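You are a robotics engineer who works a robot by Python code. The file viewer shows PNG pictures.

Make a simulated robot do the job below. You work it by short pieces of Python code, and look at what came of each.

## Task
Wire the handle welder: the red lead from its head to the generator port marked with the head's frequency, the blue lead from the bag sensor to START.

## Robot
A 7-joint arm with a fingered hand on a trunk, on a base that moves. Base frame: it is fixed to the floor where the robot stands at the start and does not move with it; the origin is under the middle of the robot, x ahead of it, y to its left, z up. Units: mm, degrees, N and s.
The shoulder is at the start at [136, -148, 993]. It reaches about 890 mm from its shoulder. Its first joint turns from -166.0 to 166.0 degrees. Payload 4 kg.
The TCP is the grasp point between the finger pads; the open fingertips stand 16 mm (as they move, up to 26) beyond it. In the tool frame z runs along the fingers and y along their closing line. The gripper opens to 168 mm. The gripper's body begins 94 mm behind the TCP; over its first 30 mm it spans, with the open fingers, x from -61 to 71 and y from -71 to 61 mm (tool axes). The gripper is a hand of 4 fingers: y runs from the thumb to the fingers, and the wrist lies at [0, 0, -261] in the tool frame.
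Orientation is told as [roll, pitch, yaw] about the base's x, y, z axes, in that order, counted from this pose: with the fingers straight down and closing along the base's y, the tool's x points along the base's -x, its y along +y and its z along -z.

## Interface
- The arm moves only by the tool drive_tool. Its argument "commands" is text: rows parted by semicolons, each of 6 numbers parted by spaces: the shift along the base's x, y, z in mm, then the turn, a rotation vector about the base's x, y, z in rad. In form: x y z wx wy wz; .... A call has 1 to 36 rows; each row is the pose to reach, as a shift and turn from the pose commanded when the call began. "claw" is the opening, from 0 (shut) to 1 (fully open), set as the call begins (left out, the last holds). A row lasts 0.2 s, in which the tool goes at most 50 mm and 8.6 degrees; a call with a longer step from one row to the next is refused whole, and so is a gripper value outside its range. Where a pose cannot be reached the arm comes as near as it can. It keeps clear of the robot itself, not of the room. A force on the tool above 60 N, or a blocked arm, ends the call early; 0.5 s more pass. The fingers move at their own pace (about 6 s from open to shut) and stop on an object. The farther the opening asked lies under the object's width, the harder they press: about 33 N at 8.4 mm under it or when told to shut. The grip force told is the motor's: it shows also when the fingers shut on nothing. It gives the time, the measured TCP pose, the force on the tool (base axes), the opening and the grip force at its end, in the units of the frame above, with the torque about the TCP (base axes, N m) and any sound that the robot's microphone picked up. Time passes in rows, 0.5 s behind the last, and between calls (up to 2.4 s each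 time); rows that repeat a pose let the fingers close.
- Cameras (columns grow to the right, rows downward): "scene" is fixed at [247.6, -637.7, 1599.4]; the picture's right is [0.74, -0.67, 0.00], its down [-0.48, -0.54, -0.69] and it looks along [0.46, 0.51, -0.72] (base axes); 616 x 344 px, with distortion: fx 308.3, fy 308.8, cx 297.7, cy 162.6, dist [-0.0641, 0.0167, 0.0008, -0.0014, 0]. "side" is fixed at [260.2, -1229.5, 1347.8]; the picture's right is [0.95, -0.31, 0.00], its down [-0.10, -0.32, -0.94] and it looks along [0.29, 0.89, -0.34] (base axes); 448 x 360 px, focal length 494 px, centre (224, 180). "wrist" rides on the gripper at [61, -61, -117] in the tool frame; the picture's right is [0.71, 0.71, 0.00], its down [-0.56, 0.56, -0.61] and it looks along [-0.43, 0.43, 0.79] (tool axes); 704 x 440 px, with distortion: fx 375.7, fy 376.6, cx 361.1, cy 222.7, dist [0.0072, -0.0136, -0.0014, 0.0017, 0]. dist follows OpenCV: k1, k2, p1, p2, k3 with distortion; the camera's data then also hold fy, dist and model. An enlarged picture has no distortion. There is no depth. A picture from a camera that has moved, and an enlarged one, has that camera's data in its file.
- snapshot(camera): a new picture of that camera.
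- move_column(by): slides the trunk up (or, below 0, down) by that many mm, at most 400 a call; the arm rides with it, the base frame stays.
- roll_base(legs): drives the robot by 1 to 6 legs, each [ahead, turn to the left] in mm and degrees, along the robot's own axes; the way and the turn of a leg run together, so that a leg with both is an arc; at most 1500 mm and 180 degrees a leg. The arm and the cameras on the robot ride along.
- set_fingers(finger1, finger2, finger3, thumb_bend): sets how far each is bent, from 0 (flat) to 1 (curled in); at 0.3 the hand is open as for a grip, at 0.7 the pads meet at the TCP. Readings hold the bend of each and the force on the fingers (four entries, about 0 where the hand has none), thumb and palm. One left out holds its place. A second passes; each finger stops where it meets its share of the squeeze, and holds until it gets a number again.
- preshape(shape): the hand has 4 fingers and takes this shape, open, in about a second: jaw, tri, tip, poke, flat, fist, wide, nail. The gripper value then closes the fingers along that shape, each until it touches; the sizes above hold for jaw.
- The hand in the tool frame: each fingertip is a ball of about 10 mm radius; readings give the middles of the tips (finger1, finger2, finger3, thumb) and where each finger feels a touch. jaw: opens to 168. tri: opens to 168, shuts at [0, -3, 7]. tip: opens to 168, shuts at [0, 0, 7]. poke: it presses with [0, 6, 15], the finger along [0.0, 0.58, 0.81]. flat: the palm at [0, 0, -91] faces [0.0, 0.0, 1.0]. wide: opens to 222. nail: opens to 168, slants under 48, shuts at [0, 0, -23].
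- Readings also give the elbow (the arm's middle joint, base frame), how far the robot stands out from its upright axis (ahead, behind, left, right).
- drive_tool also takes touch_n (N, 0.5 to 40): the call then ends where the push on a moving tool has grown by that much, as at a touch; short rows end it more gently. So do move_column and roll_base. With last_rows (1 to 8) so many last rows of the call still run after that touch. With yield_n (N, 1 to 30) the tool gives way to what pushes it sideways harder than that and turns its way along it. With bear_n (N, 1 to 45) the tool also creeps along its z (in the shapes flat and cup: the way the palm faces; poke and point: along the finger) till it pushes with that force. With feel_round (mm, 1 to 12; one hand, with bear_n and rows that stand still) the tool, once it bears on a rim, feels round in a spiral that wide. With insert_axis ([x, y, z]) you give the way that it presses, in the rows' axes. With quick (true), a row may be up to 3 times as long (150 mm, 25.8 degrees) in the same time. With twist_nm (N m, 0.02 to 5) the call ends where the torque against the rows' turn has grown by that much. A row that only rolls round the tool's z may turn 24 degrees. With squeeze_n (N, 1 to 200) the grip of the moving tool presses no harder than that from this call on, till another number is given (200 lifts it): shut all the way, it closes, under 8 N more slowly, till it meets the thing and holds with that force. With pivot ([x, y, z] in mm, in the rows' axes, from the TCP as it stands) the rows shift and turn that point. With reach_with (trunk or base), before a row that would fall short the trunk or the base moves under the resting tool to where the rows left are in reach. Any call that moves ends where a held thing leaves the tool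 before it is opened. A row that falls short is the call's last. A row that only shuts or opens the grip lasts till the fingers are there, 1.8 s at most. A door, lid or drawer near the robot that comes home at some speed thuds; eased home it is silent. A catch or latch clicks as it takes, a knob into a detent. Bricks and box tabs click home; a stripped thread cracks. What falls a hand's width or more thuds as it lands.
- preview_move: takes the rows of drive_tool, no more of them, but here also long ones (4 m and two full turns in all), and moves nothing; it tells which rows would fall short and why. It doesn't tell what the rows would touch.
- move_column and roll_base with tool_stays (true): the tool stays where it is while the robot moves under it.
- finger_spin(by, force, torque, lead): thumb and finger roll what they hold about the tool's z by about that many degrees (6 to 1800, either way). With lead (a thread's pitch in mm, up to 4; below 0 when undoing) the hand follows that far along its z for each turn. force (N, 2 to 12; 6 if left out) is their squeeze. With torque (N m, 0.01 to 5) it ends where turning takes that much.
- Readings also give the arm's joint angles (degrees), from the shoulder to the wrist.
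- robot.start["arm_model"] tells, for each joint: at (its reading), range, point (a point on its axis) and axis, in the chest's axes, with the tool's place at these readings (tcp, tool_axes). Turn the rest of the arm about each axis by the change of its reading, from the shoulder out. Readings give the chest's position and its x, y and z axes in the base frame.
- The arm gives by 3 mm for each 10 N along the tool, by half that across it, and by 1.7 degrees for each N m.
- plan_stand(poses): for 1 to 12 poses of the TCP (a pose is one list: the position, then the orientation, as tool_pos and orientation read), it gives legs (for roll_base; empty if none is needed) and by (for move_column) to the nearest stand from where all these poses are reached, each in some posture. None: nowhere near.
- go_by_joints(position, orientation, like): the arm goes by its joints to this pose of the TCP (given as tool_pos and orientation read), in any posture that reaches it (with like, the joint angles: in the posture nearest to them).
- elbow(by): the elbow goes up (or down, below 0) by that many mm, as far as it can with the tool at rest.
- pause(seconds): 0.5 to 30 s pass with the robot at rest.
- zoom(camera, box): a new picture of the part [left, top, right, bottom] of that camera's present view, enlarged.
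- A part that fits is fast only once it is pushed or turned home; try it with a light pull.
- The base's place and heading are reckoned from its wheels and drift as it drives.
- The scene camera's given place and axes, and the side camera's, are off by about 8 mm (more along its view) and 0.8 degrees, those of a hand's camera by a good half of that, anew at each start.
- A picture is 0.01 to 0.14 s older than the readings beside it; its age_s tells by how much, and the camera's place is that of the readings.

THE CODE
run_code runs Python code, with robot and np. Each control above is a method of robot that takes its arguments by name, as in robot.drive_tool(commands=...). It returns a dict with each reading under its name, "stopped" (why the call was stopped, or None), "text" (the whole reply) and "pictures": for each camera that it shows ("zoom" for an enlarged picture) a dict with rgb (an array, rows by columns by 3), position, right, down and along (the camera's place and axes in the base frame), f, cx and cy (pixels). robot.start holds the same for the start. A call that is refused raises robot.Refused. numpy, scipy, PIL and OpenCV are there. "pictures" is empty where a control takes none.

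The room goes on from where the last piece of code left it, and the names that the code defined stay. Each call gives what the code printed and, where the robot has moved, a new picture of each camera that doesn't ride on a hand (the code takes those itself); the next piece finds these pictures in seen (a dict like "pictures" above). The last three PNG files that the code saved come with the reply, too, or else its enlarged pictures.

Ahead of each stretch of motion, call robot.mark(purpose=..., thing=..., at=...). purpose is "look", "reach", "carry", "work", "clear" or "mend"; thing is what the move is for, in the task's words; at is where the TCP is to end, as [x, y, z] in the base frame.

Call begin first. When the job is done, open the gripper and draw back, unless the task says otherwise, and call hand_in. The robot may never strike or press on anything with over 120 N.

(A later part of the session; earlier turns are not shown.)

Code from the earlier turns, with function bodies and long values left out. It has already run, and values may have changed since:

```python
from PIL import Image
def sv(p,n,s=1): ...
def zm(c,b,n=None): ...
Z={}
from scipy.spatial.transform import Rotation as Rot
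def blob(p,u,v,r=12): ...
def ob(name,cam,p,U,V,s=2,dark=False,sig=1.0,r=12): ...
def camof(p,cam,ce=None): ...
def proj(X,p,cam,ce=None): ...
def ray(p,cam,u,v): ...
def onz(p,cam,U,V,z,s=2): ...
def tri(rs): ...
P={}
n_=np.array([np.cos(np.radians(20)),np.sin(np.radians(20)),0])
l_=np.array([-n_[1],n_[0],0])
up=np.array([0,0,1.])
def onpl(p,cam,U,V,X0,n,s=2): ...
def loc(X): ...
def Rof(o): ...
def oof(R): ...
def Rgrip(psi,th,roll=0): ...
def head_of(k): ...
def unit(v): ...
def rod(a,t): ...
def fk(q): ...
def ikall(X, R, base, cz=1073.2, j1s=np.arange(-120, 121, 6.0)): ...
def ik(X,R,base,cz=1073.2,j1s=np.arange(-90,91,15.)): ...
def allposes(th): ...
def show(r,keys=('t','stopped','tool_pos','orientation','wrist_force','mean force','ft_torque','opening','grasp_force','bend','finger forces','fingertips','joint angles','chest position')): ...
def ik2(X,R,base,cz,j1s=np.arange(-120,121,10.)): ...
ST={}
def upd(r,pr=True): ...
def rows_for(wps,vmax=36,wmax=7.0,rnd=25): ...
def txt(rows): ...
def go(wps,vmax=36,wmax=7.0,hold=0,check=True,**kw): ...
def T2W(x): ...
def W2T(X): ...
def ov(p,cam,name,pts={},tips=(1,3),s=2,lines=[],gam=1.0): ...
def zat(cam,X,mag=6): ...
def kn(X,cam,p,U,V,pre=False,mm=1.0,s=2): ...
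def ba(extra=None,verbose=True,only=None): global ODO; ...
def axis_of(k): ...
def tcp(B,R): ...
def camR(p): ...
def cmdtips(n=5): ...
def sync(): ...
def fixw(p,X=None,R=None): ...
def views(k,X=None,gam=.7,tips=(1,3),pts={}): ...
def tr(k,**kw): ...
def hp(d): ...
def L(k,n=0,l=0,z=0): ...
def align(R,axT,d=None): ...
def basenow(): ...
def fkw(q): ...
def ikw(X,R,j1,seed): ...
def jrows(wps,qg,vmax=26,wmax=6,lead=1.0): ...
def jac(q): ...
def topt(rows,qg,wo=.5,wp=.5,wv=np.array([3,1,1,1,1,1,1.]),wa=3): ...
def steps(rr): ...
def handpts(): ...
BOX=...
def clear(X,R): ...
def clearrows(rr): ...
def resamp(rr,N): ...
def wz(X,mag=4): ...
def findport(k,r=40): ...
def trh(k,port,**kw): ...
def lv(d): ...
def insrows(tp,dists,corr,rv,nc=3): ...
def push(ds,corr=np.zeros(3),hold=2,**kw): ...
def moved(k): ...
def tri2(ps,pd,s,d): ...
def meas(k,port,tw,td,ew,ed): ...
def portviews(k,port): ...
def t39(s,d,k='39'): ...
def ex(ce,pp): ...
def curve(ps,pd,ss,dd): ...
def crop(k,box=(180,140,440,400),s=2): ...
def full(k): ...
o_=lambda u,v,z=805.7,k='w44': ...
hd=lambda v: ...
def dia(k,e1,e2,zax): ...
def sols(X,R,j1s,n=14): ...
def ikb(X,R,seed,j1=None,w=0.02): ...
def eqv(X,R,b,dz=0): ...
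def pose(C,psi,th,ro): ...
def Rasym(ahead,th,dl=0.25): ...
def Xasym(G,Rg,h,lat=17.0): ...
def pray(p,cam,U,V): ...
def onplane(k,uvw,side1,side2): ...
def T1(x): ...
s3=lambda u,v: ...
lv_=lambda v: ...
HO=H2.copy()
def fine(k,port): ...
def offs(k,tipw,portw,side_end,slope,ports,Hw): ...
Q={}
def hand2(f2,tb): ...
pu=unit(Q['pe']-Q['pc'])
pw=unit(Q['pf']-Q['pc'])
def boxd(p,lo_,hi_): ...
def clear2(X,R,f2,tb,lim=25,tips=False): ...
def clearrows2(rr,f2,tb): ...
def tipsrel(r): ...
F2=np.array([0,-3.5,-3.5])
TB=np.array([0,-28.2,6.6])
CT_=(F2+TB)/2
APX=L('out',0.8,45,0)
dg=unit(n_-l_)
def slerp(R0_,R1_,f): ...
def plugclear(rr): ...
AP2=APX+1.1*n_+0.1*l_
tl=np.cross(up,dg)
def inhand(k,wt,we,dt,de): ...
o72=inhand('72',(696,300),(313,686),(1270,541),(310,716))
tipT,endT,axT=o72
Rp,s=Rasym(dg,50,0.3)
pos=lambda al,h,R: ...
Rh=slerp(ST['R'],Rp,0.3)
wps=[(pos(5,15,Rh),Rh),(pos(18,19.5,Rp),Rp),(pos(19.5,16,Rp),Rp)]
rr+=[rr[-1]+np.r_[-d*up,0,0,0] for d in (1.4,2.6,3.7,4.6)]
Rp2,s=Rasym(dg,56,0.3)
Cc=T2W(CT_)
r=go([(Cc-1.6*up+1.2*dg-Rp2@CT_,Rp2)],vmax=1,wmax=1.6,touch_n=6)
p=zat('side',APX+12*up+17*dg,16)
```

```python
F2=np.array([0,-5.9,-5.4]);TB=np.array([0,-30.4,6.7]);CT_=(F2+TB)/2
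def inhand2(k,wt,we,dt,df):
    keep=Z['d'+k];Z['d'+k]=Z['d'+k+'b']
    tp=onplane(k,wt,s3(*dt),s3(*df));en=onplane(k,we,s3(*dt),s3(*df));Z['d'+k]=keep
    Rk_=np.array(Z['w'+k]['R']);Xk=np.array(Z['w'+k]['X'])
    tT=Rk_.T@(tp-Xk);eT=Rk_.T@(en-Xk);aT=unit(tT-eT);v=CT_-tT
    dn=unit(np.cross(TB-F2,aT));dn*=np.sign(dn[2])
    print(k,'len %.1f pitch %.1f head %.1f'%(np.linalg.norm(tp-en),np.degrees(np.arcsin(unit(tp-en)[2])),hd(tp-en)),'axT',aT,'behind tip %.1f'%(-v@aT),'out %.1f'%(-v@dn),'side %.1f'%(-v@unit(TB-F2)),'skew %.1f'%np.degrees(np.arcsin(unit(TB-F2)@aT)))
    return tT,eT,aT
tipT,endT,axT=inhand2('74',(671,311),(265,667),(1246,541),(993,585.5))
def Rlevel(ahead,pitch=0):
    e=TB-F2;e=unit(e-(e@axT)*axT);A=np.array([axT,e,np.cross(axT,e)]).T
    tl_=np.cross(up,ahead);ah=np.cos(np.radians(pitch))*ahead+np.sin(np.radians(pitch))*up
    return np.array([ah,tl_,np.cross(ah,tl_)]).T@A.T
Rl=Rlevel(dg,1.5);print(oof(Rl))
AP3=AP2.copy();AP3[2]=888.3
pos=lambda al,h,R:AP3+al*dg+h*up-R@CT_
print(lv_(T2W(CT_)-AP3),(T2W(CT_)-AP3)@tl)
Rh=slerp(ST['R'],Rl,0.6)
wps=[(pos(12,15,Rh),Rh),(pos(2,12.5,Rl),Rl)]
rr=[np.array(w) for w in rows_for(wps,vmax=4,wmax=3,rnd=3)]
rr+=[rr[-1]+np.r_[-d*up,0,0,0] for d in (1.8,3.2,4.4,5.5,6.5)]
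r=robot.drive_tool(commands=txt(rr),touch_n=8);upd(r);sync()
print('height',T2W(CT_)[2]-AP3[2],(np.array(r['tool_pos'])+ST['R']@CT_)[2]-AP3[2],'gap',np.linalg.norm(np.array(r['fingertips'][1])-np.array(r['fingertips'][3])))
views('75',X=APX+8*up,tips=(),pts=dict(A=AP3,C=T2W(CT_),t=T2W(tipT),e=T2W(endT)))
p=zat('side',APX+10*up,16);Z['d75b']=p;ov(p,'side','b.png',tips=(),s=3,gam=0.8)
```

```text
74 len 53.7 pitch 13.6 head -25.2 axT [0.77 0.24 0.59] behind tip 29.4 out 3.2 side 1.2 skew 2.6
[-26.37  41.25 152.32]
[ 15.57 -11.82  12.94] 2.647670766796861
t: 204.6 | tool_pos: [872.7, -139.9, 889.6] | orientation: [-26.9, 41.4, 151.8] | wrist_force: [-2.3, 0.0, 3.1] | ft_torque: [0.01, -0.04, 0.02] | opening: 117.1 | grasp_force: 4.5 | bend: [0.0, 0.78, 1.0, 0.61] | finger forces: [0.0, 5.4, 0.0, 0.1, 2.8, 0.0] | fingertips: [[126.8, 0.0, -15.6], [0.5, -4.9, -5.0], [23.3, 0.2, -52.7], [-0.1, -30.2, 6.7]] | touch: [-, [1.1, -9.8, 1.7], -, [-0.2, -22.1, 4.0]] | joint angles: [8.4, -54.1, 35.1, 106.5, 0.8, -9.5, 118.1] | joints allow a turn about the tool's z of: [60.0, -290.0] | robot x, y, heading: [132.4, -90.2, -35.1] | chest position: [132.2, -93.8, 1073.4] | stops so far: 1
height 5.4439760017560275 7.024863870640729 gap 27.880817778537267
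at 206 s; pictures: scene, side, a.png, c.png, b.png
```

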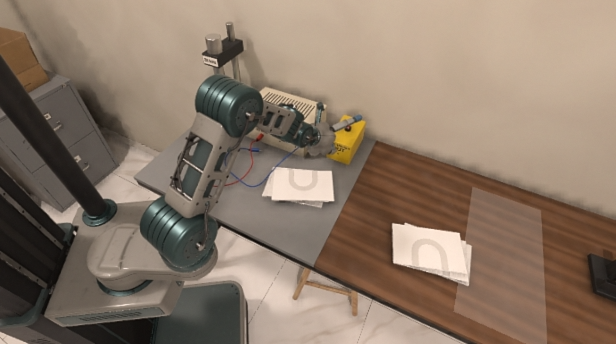

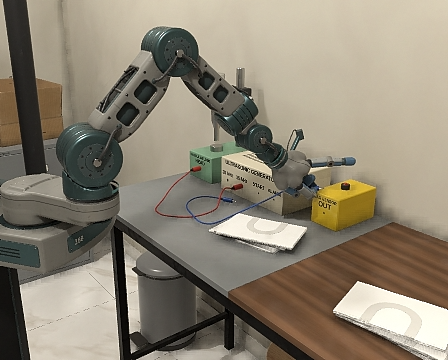

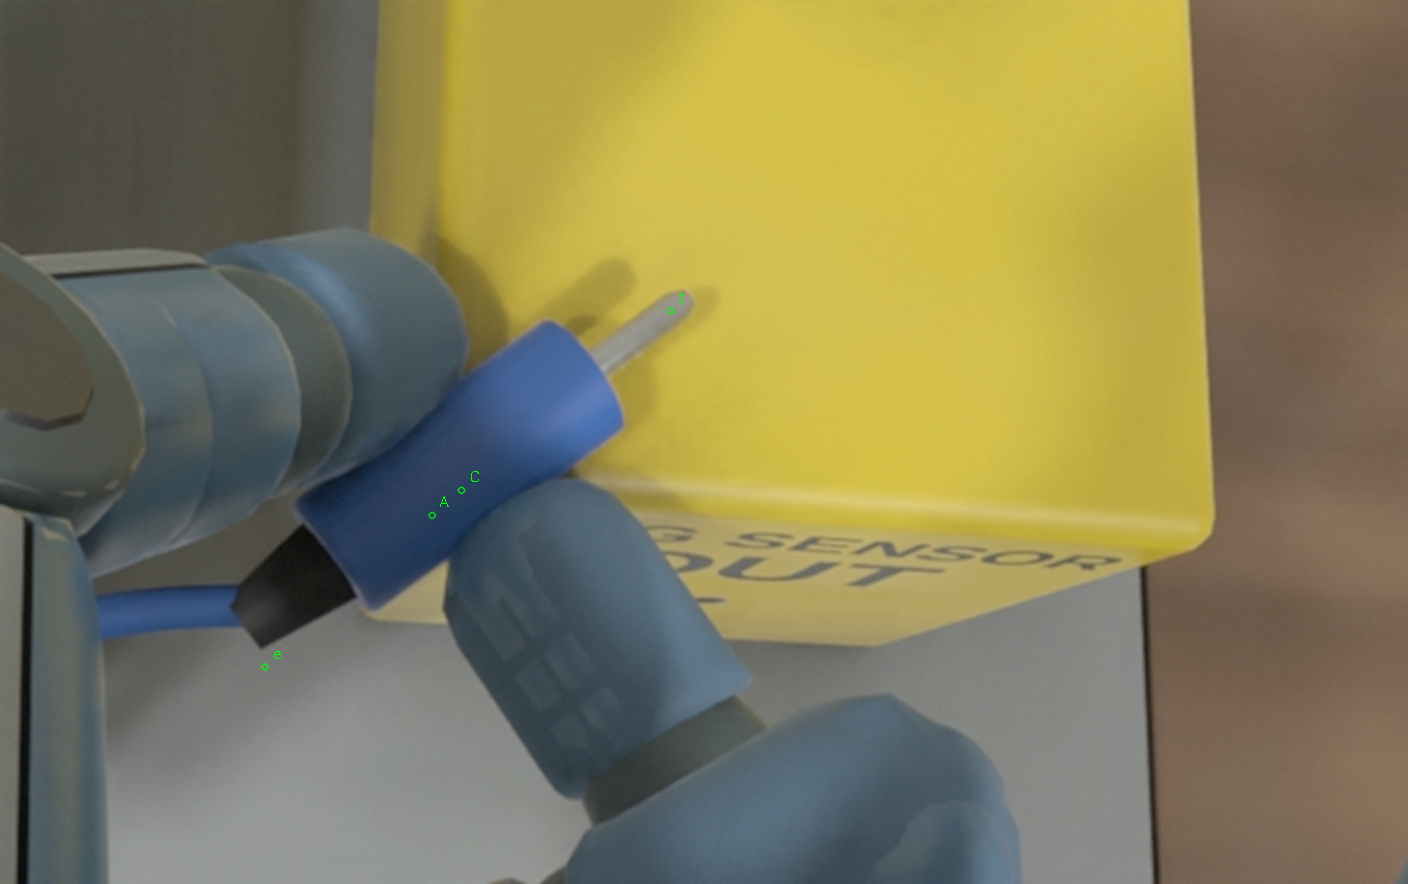

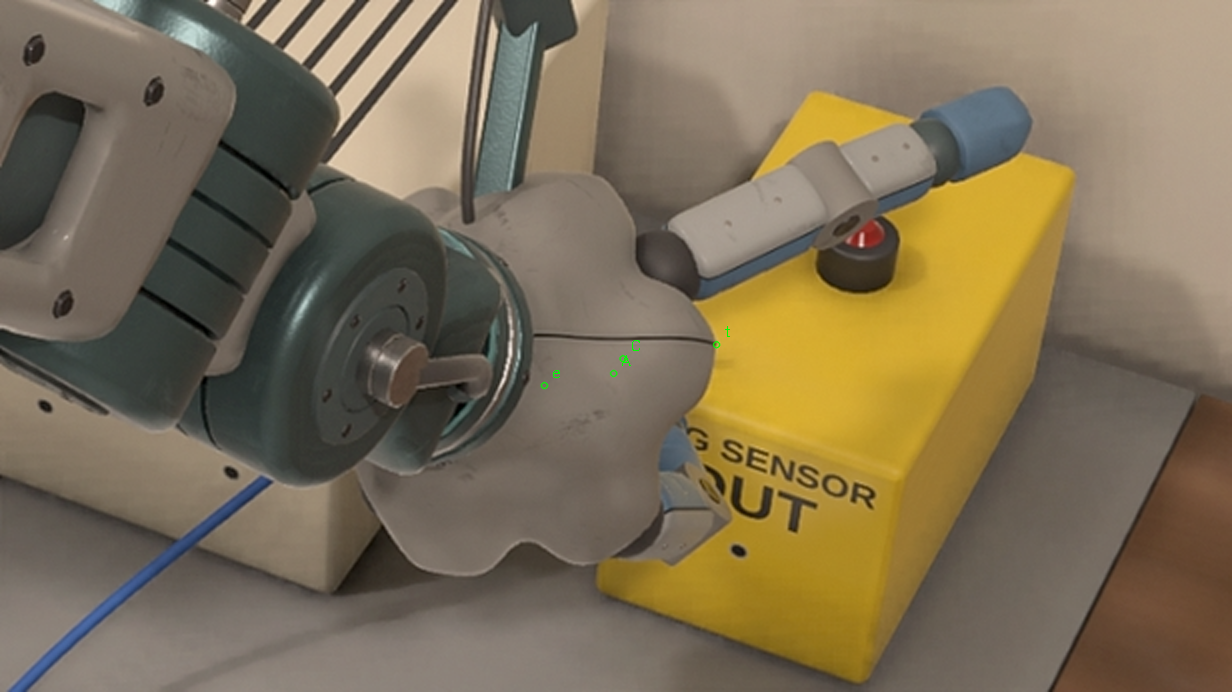

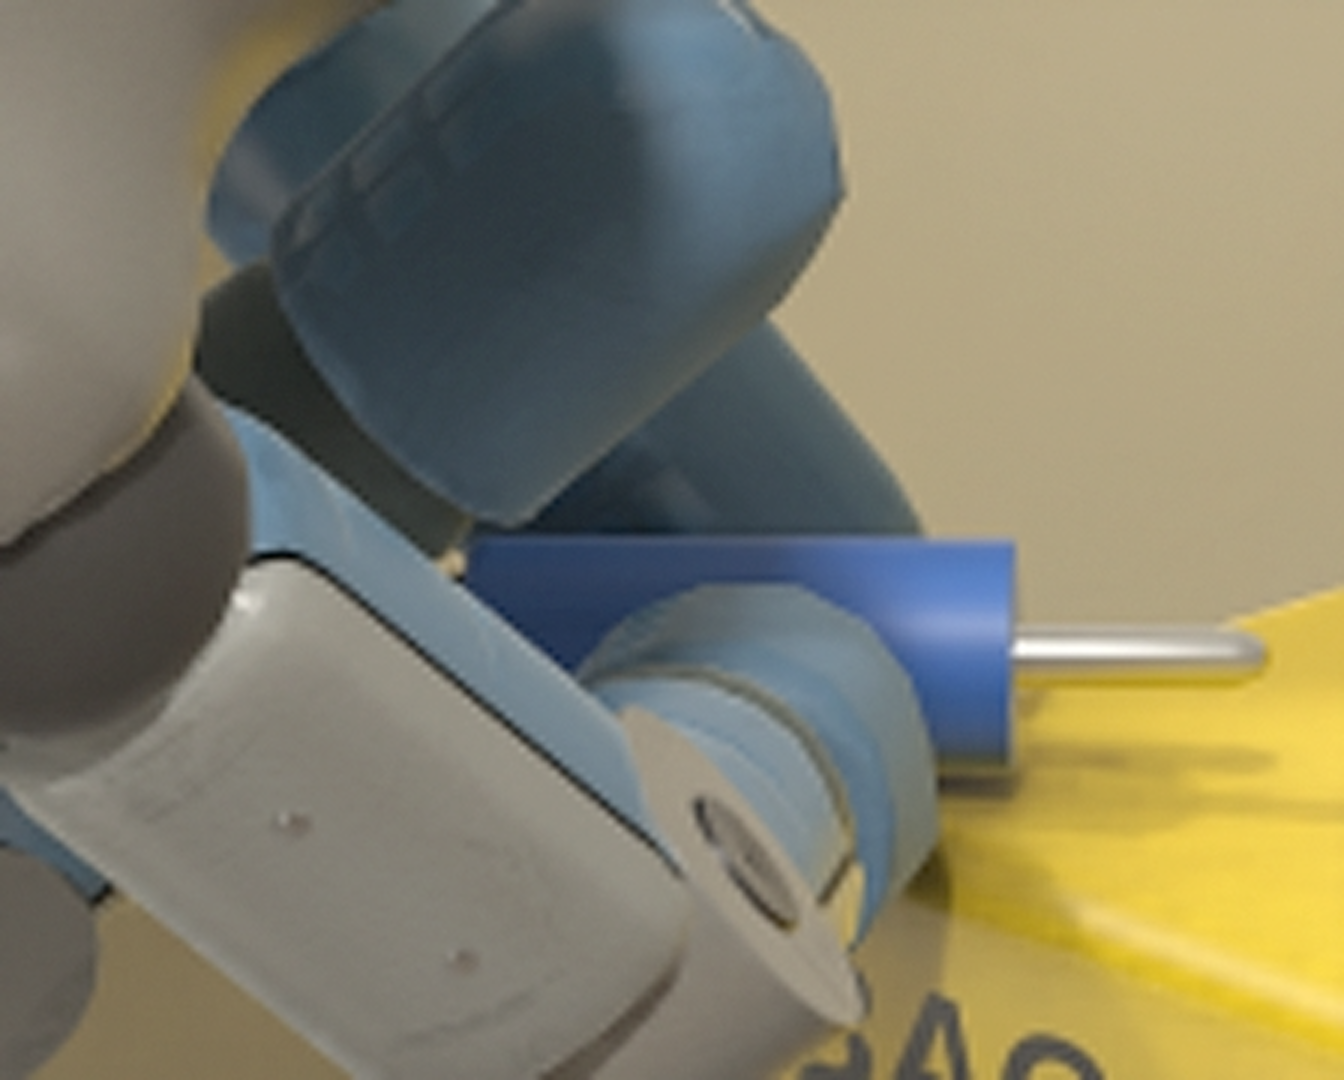

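```python
tipT,endT,axT=inhand2('75',(690,296),(246,629),(1268,656),(1012,654))
for ro in (-25,-18,-10,0):
    Ri=align(Rgrip(33,38,ro),axT);Xi=L('out',15)-Ri@tipT
    hp_,tag=hand2(F2,TB);W=(Xi+hp_[:,:3]@Ri.T-P['k35'])@np.array([n_,l_,up]).T
    print(ro,clear2(Xi,Ri,F2,TB,40),'f1-sens',round((boxd(W,*BOX['sens'])-hp_[:,3])[tag=='f1'].min(),1))
Ri=align(Rgrip(33,38,-18),axT);Xi=HO-11*n_-Ri@tipT
R1=slerp(ST['R'],Ri,0.1);R2=slerp(ST['R'],Ri,0.5)
wps=[(ST['X']+9*up-2*dg,ST['R']),(AP3+17*up-30*n_-5*l_-R1@CT_,R1),(AP3-15*up-48*n_-28*l_-R2@CT_,R2),(Xi-6*n_,Ri),(Xi,Ri)]
rr=rows_for(wps,vmax=9,wmax=5,rnd=6);print(len(rr),clearrows2(rr[1:],F2,TB),plugclear(rr[1:]),robot.preview_move(commands=txt(rr))['text'][:60])
```

```text
75 len 53.7 pitch 3.8 head -29.4 axT [0.79 0.3  0.53] behind tip 30.1 out 0.3 side 0.9 skew -1.6
-25 {'gen': (31.0, 'cam'), 'sens': (5.4, 'tip'), 'lamp': (17.8, 'f1'), 'stack': (36.9, 'f3'), 'low': (32.3, 'th'), 'table': (28.9, 'th')} f1-sens 11.5
-18 {'sens': (5.3, 'f2'), 'lamp': (11.4, 'f1'), 'stack': (35.5, 'f3'), 'low': (34.1, 'th'), 'table': (31.2, 'th')} f1-sens 16.0
-10 {'sens': (5.4, 'tip'), 'lamp': (5.1, 'f1'), 'stack': (33.7, 'f3'), 'low': (36.2, 'th'), 'table': (33.8, 'th')} f1-sens 19.7
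0 {'sens': (5.4, 'tip'), 'lamp': (3.3, 'f1'), 'stack': (31.3, 'f3'), 'low': (38.4, 'th'), 'table': (36.8, 'th')} f1-sens 22.3
18 {'sens': (5.5, 'tip'), 'lamp': (11.8, 'f1'), 'stack': (19.2, 'tip'), 'low': (16.8, 'tip'), 'table': (21.6, 'tip')} 6.277342905701968 every row is in reach
fingertips at the last pose, as now be
at 206 s; pictures: scene, side
```

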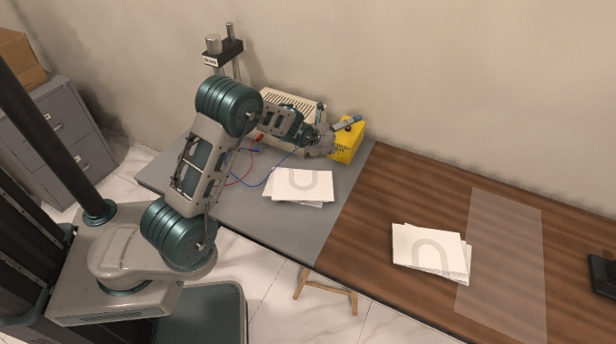

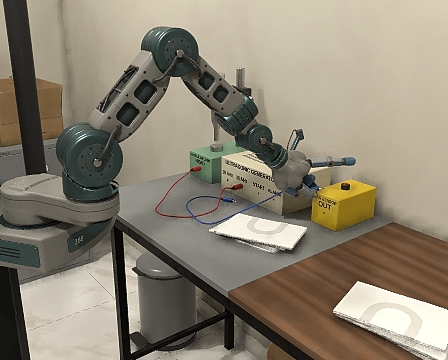

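```python
robot.mark(purpose="carry",thing="blue lead plug to the bag sensor OUT port",at=[float(v) for v in Xi])
wps=[(ST['X']+9*up-2*dg,ST['R']),(AP3+17*up-30*n_-5*l_-R1@CT_,R1),(AP3-15*up-50*n_-28*l_-R2@CT_,R2),(Xi,Ri)]
rr=rows_for(wps,vmax=9,wmax=5,rnd=6);print(len(rr),clearrows2(rr[1:],F2,TB),plugclear(rr[1:]));print(np.round([lv_(np.array(w[:3])) for w in rr]).tolist())
r=go(wps,vmax=9,wmax=5) if plugclear(rows_for(wps,vmax=9,wmax=5)[2:])>4 else None
sync()
fine('76','out')
```

```text
18 {'sens': (5.2, 'tip'), 'lamp': (11.4, 'f1'), 'low': (19.6, 'th'), 'stack': (23.6, 'tip'), 'table': (21.6, 'tip')} 6.044640949193862
[[-0.0, 0.0, 2.0], [-1.0, 1.0, 8.0], [-10.0, -0.0, 10.0], [-18.0, -2.0, 11.0], [-27.0, -3.0, 12.0], [-32.0, -7.0, 10.0], [-35.0, -12.0, 4.0], [-38.0, -17.0, -1.0], [-41.0, -22.0, -7.0], [-44.0, -27.0, -12.0], [-43.0, -31.0, -17.0], [-41.0, -34.0, -22.0], [-38.0, -37.0, -26.0], [-35.0, -39.0, -31.0], [-32.0, -42.0, -35.0], [-30.0, -45.0, -39.0], [-29.0, -46.0, -42.0], [-28.0, -47.0, -43.0]]
t: 209.6 | tool_pos: [861.9, -194.3, 848.4] | orientation: [17.3, 28.3, -134.9] | wrist_force: [-0.3, -0.2, 0.0] | ft_torque: [0.04, 0.01, 0.0] | opening: 116.7 | grasp_force: 0.2 | bend: [0.0, 0.74, 1.0, 0.62] | finger forces: [0.0, 0.2, 0.0, 0.0, 0.1, 0.0] | fingertips: [[126.8, 0.0, -15.6], [0.2, 1.1, 0.2], [23.3, 0.2, -52.7], [0.0, -28.5, 7.3]] | joint angles: [11.2, -48.7, 41.7, 93.7, -5.3, 12.1, 54.2] | joints allow a turn about the tool's z of: [120.0, -230.0] | robot x, y, heading: [132.4, -90.2, -35.1] | chest position: [132.5, -93.8, 1073.4] | stops so far: 1 | stopped in row 17: the held thing left the tool; the commanded pose is now the measured one
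at 210 s; pictures: scene, side, a.png, b.png, c.png
```

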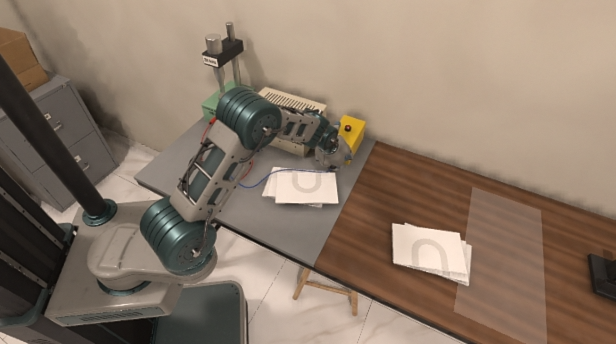

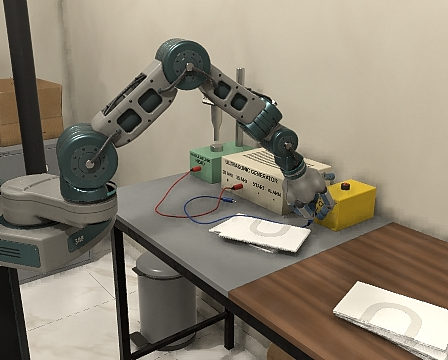

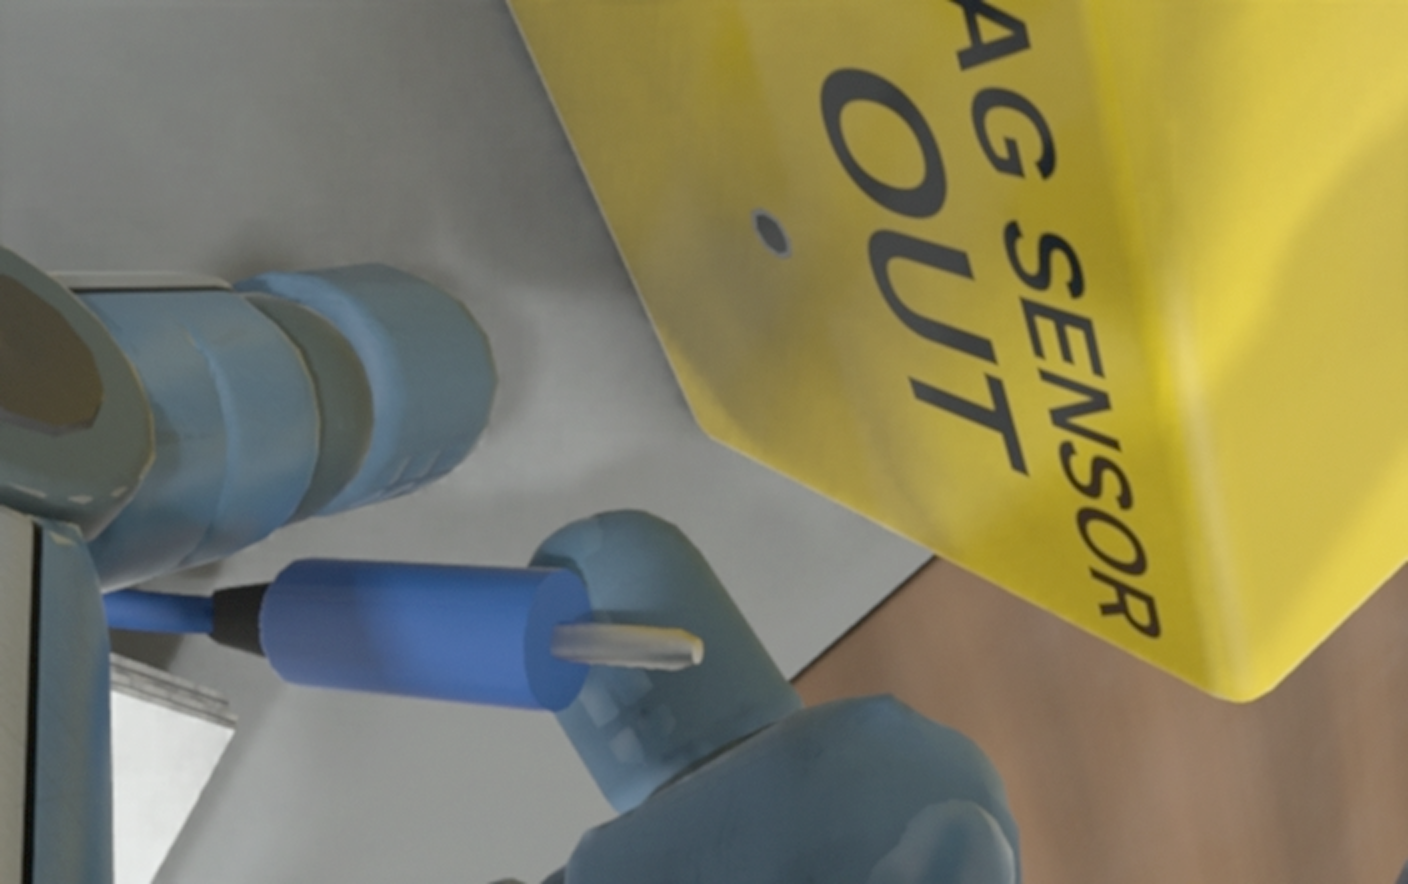

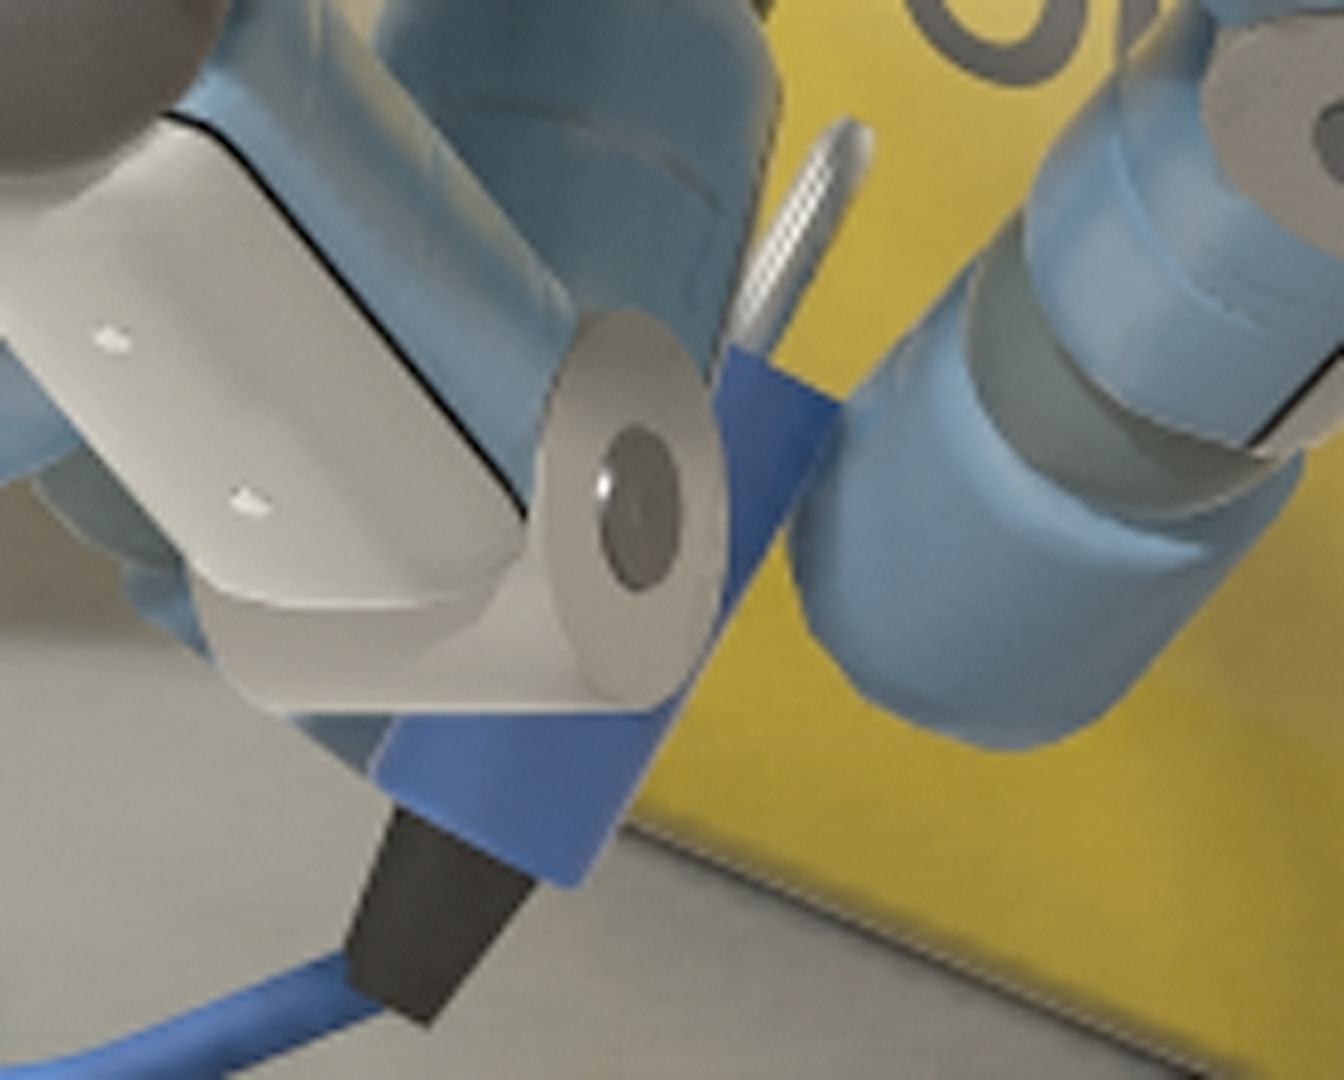

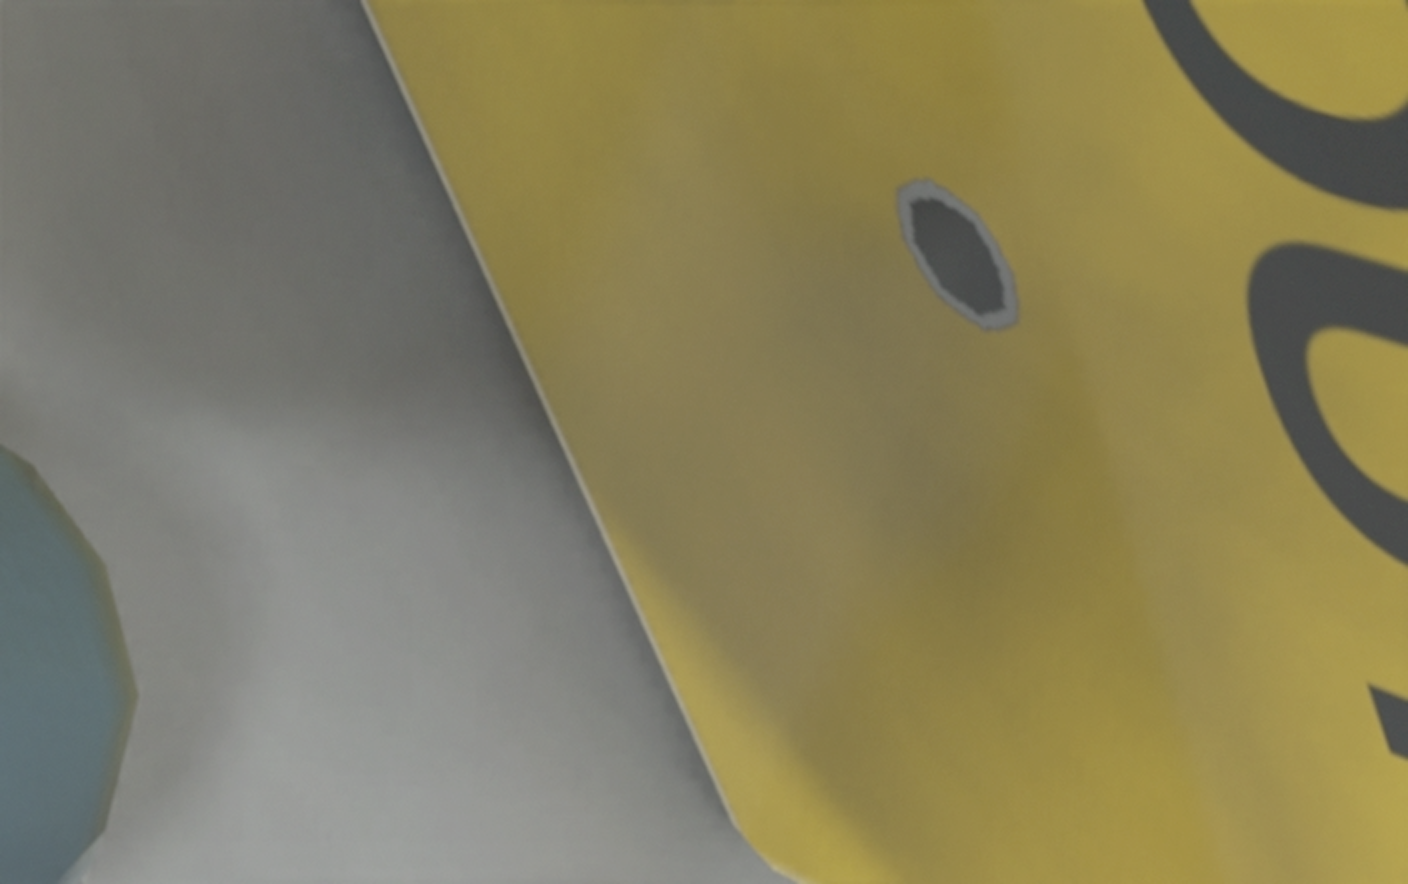

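```python
p=zat('side',np.array([740,-130,805.]),4);ov(p,'side','a.png',tips=(),s=3);Z['dpap2']=p
p=zat('scene',np.array([720,-130,805.]),4);ov(p,'scene','b.png',tips=(),s=2);Z['spap2']=p
w=robot.snapshot(camera='wrist')['pictures']['wrist']
x=np.array(Image.fromarray(w['rgb']).resize((1408,880),Image.LANCZOS)).astype(float)/255
Image.fromarray((x**0.7*255).astype(np.uint8)).save('c.png')
tp=T1(tr('76',w=(700,651),d=s3(860,122)));en=T1(tr('76',w=(212,615),d=s3(385,1005)))
print(np.linalg.norm(tp-en),hd(tp-en),np.degrees(np.arcsin(unit(tp-en)[2])))
```

```text
[ 857.35 -188.48  867.92] [0.96, 0.96] tool [ 11.66  -1.18 -18.57] loc [   2.56 -301.41   29.15]
[ 828.87 -194.25  822.48] [0.37, 0.37] tool [-31.17 -25.04   3.89] loc [ -26.17 -297.1   -16.29]
53.928559288012565 11.462809685693907 57.399411010719604
at 210 s; pictures: a.png, b.png, c.png
```

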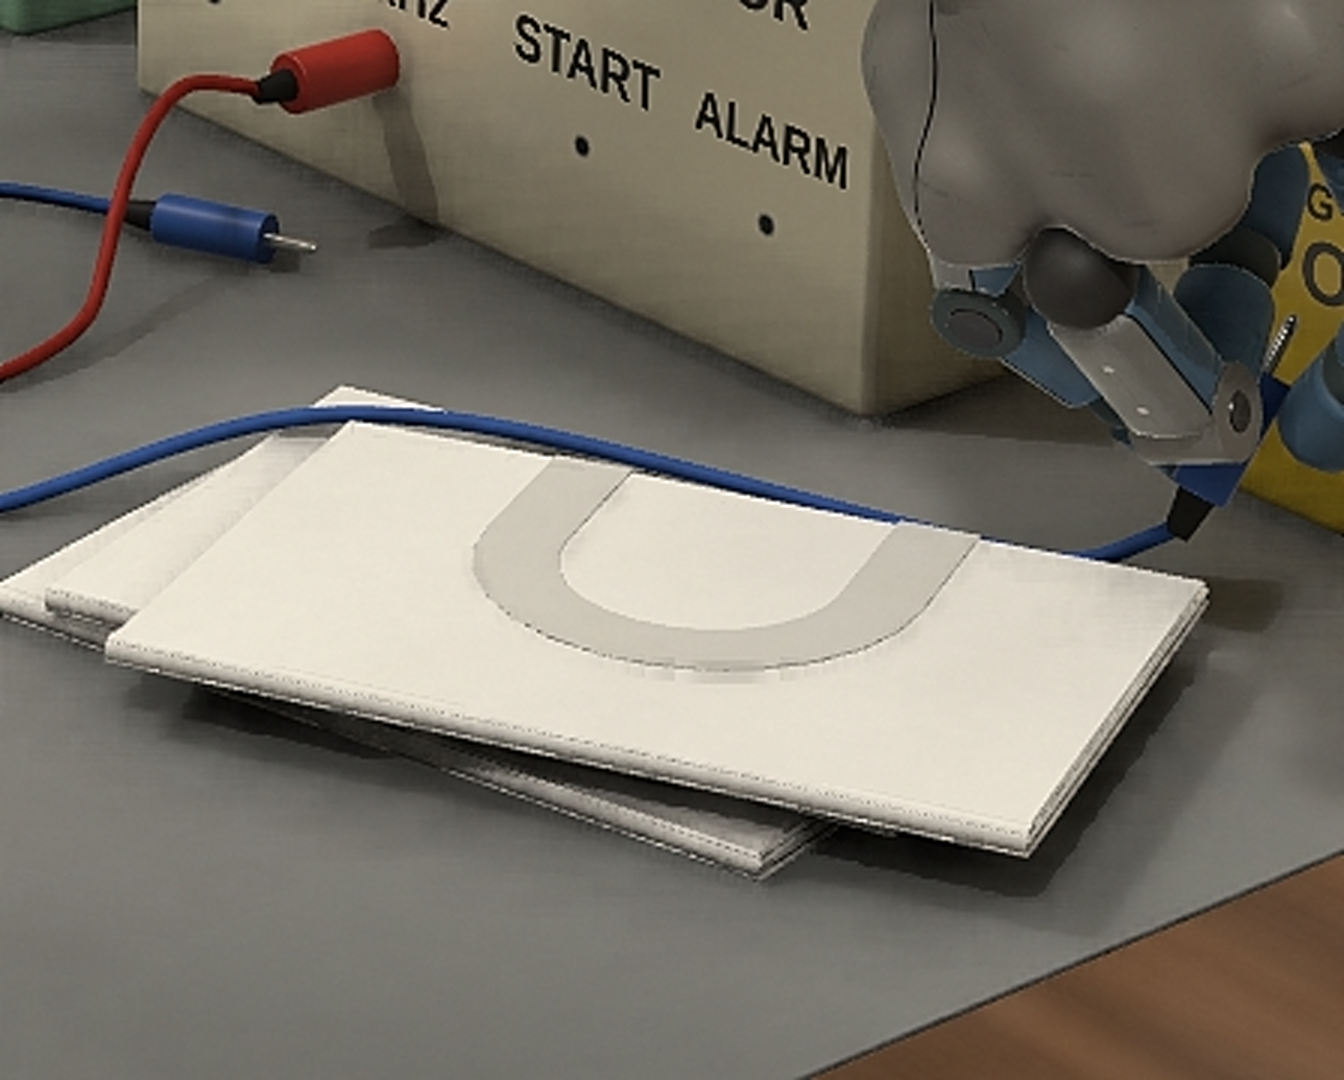

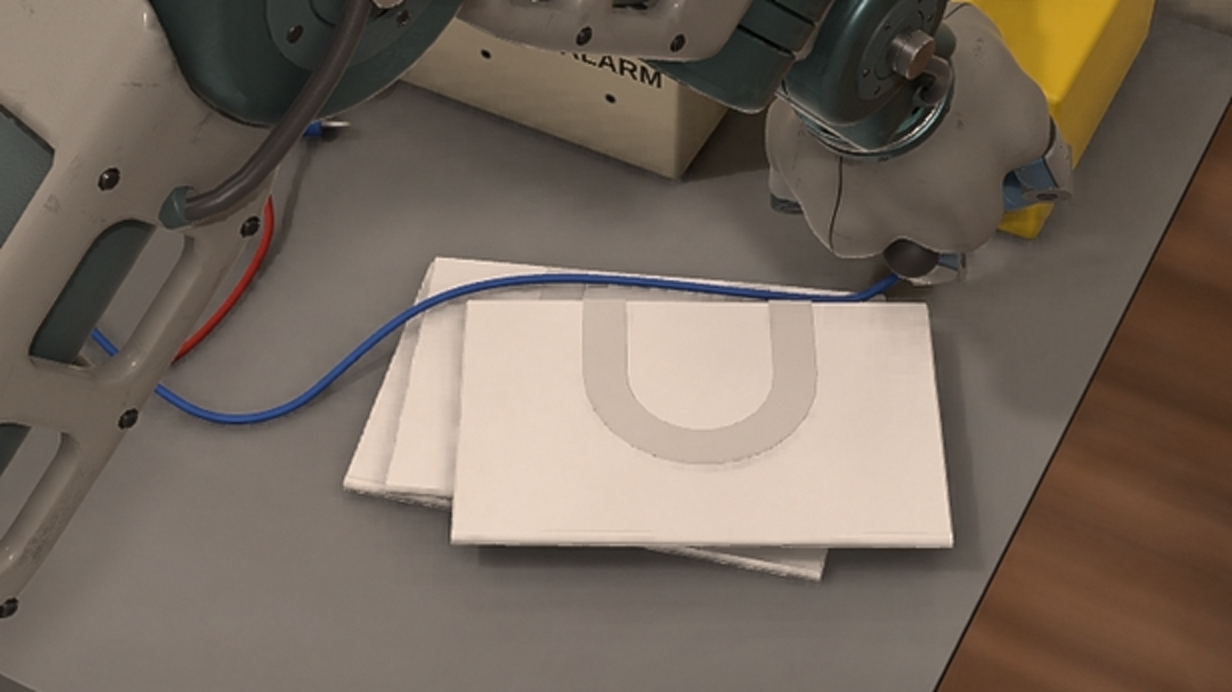

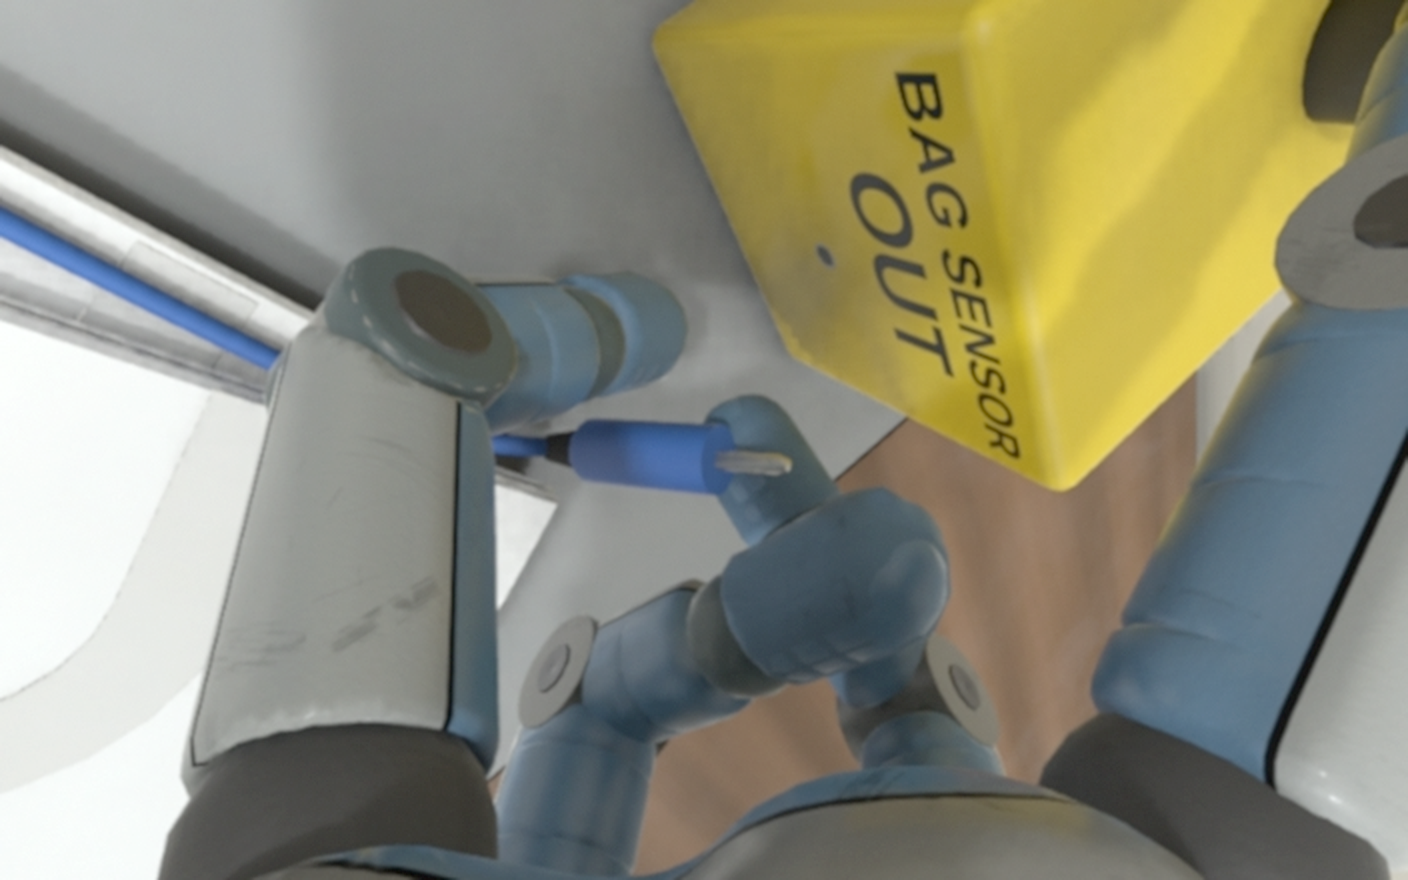

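```python
import inspect
from PIL import Image
w=robot.snapshot(camera='wrist')['pictures']['wrist']
s=robot.snapshot(camera='scene')['pictures']['scene']
d=robot.snapshot(camera='side')['pictures']['side']
Image.fromarray(w['rgb']).resize((1408,880),Image.LANCZOS).save('a.png')
Image.fromarray(s['rgb']).resize((1232,688),Image.LANCZOS).save('b.png')
Image.fromarray(d['rgb']).resize((896,720),Image.LANCZOS).save('c.png')
```

```text
at 210 s; pictures: a.png, b.png, c.png
```

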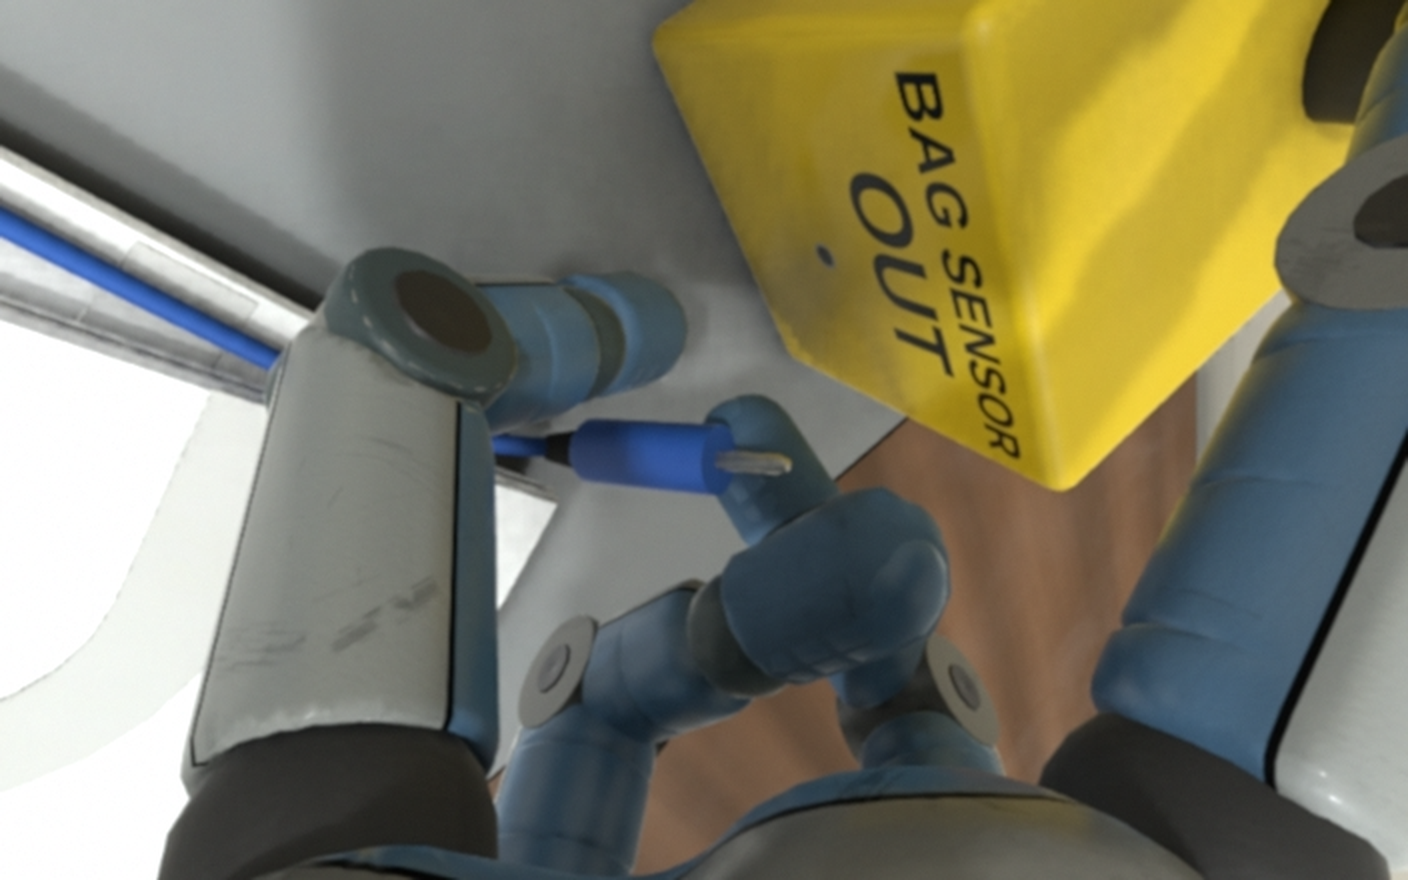

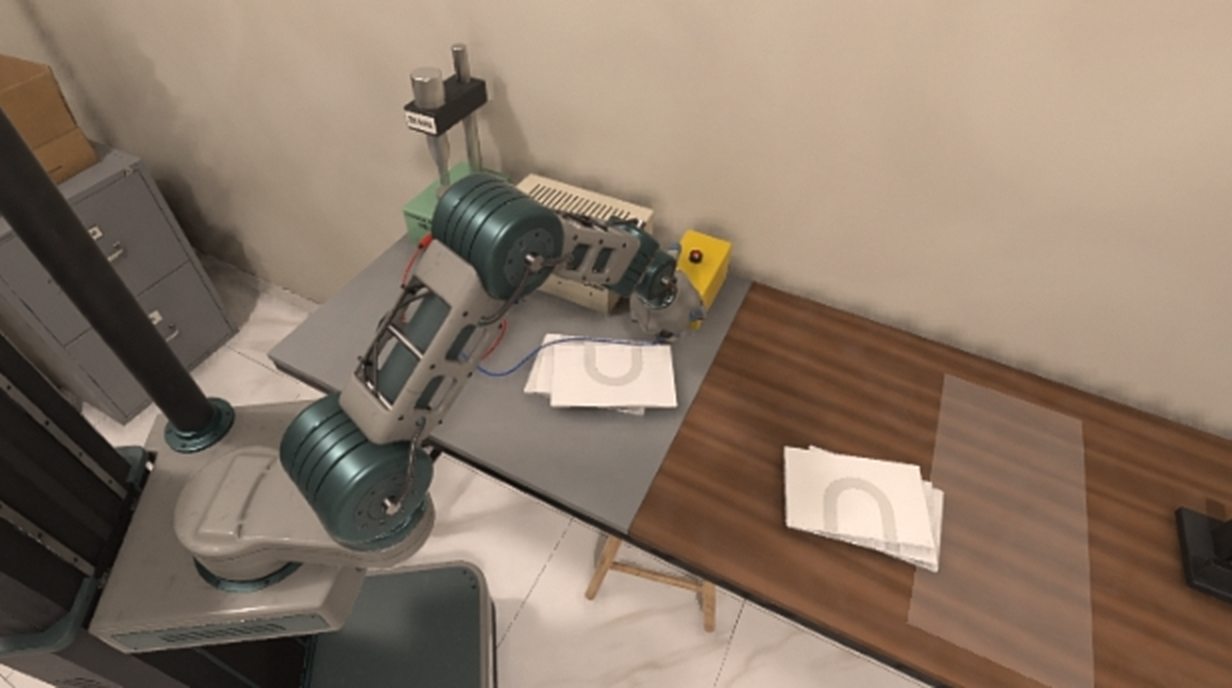

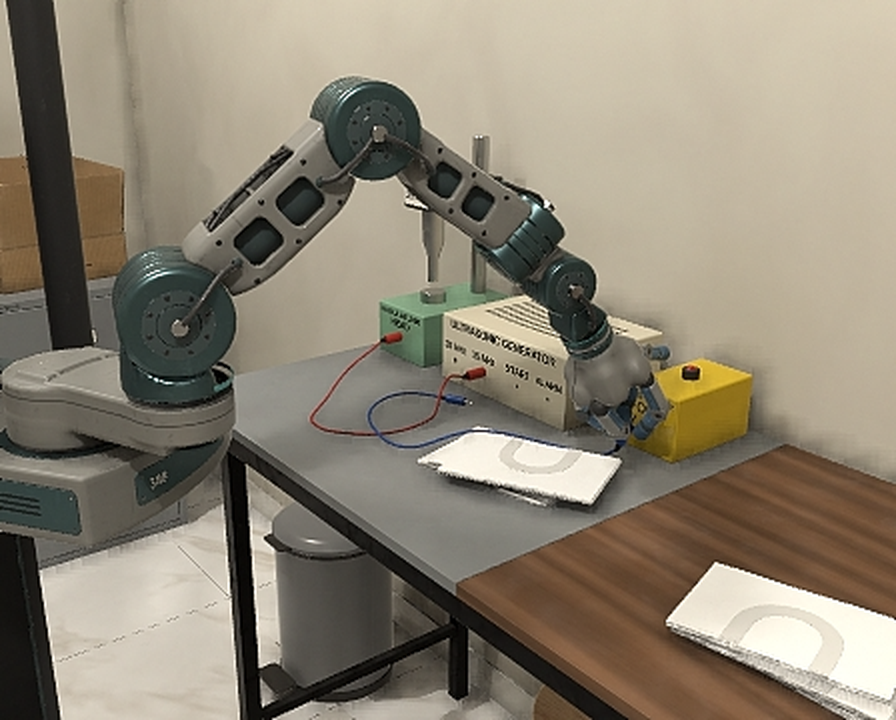

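```python
Xb=np.array([822,-190,818.])
Z['d77']=zat('side',Xb,7);Z['s77']=zat('scene',np.array([770,-150,818.]),5)
Z['w77']=fixw(zm('wrist',[60,100,412,320]))
ov(Z['w77'],'wrist','a.png',tips=(),gam=0.8);ov(Z['d77'],'side','b.png',tips=(),s=3,gam=0.7);ov(Z['s77'],'scene','c.png',tips=(),gam=1.0)
print(BOX,pu,pw,Q.keys())
```

```text
{'table': ([-370, -1500, -100], [400, 320, -40.5]), 'paper': ([-215, -360, -100], [-15, -110, -28]), 'gen': ([0, -175, -50], [200, 101, 71]), 'weld': ([0, 154, -50], [200, 289, 51]), 'anvil': ([50, 201, 0], [91, 241, 72]), 'horn': ([63, 214, 80], [78, 228, 170]), 'horn2': ([47, 197, 150], [94, 245, 315]), 'block': ([34, 190, 210], [195, 252, 265]), 'sens': ([40, -341, -50], [190, -249, 51]), 'lamp': ([95, -310, 0], [130, -280, 70])} [-0.73  0.68  0.  ] [-0.68 -0.73  0.  ] dict_keys(['tip', 'end', 'pc', 'pc2', 'pe', 'pf', 'sb', 'stop', 'gb'])
at 210 s; pictures: a.png, b.png, c.png
```

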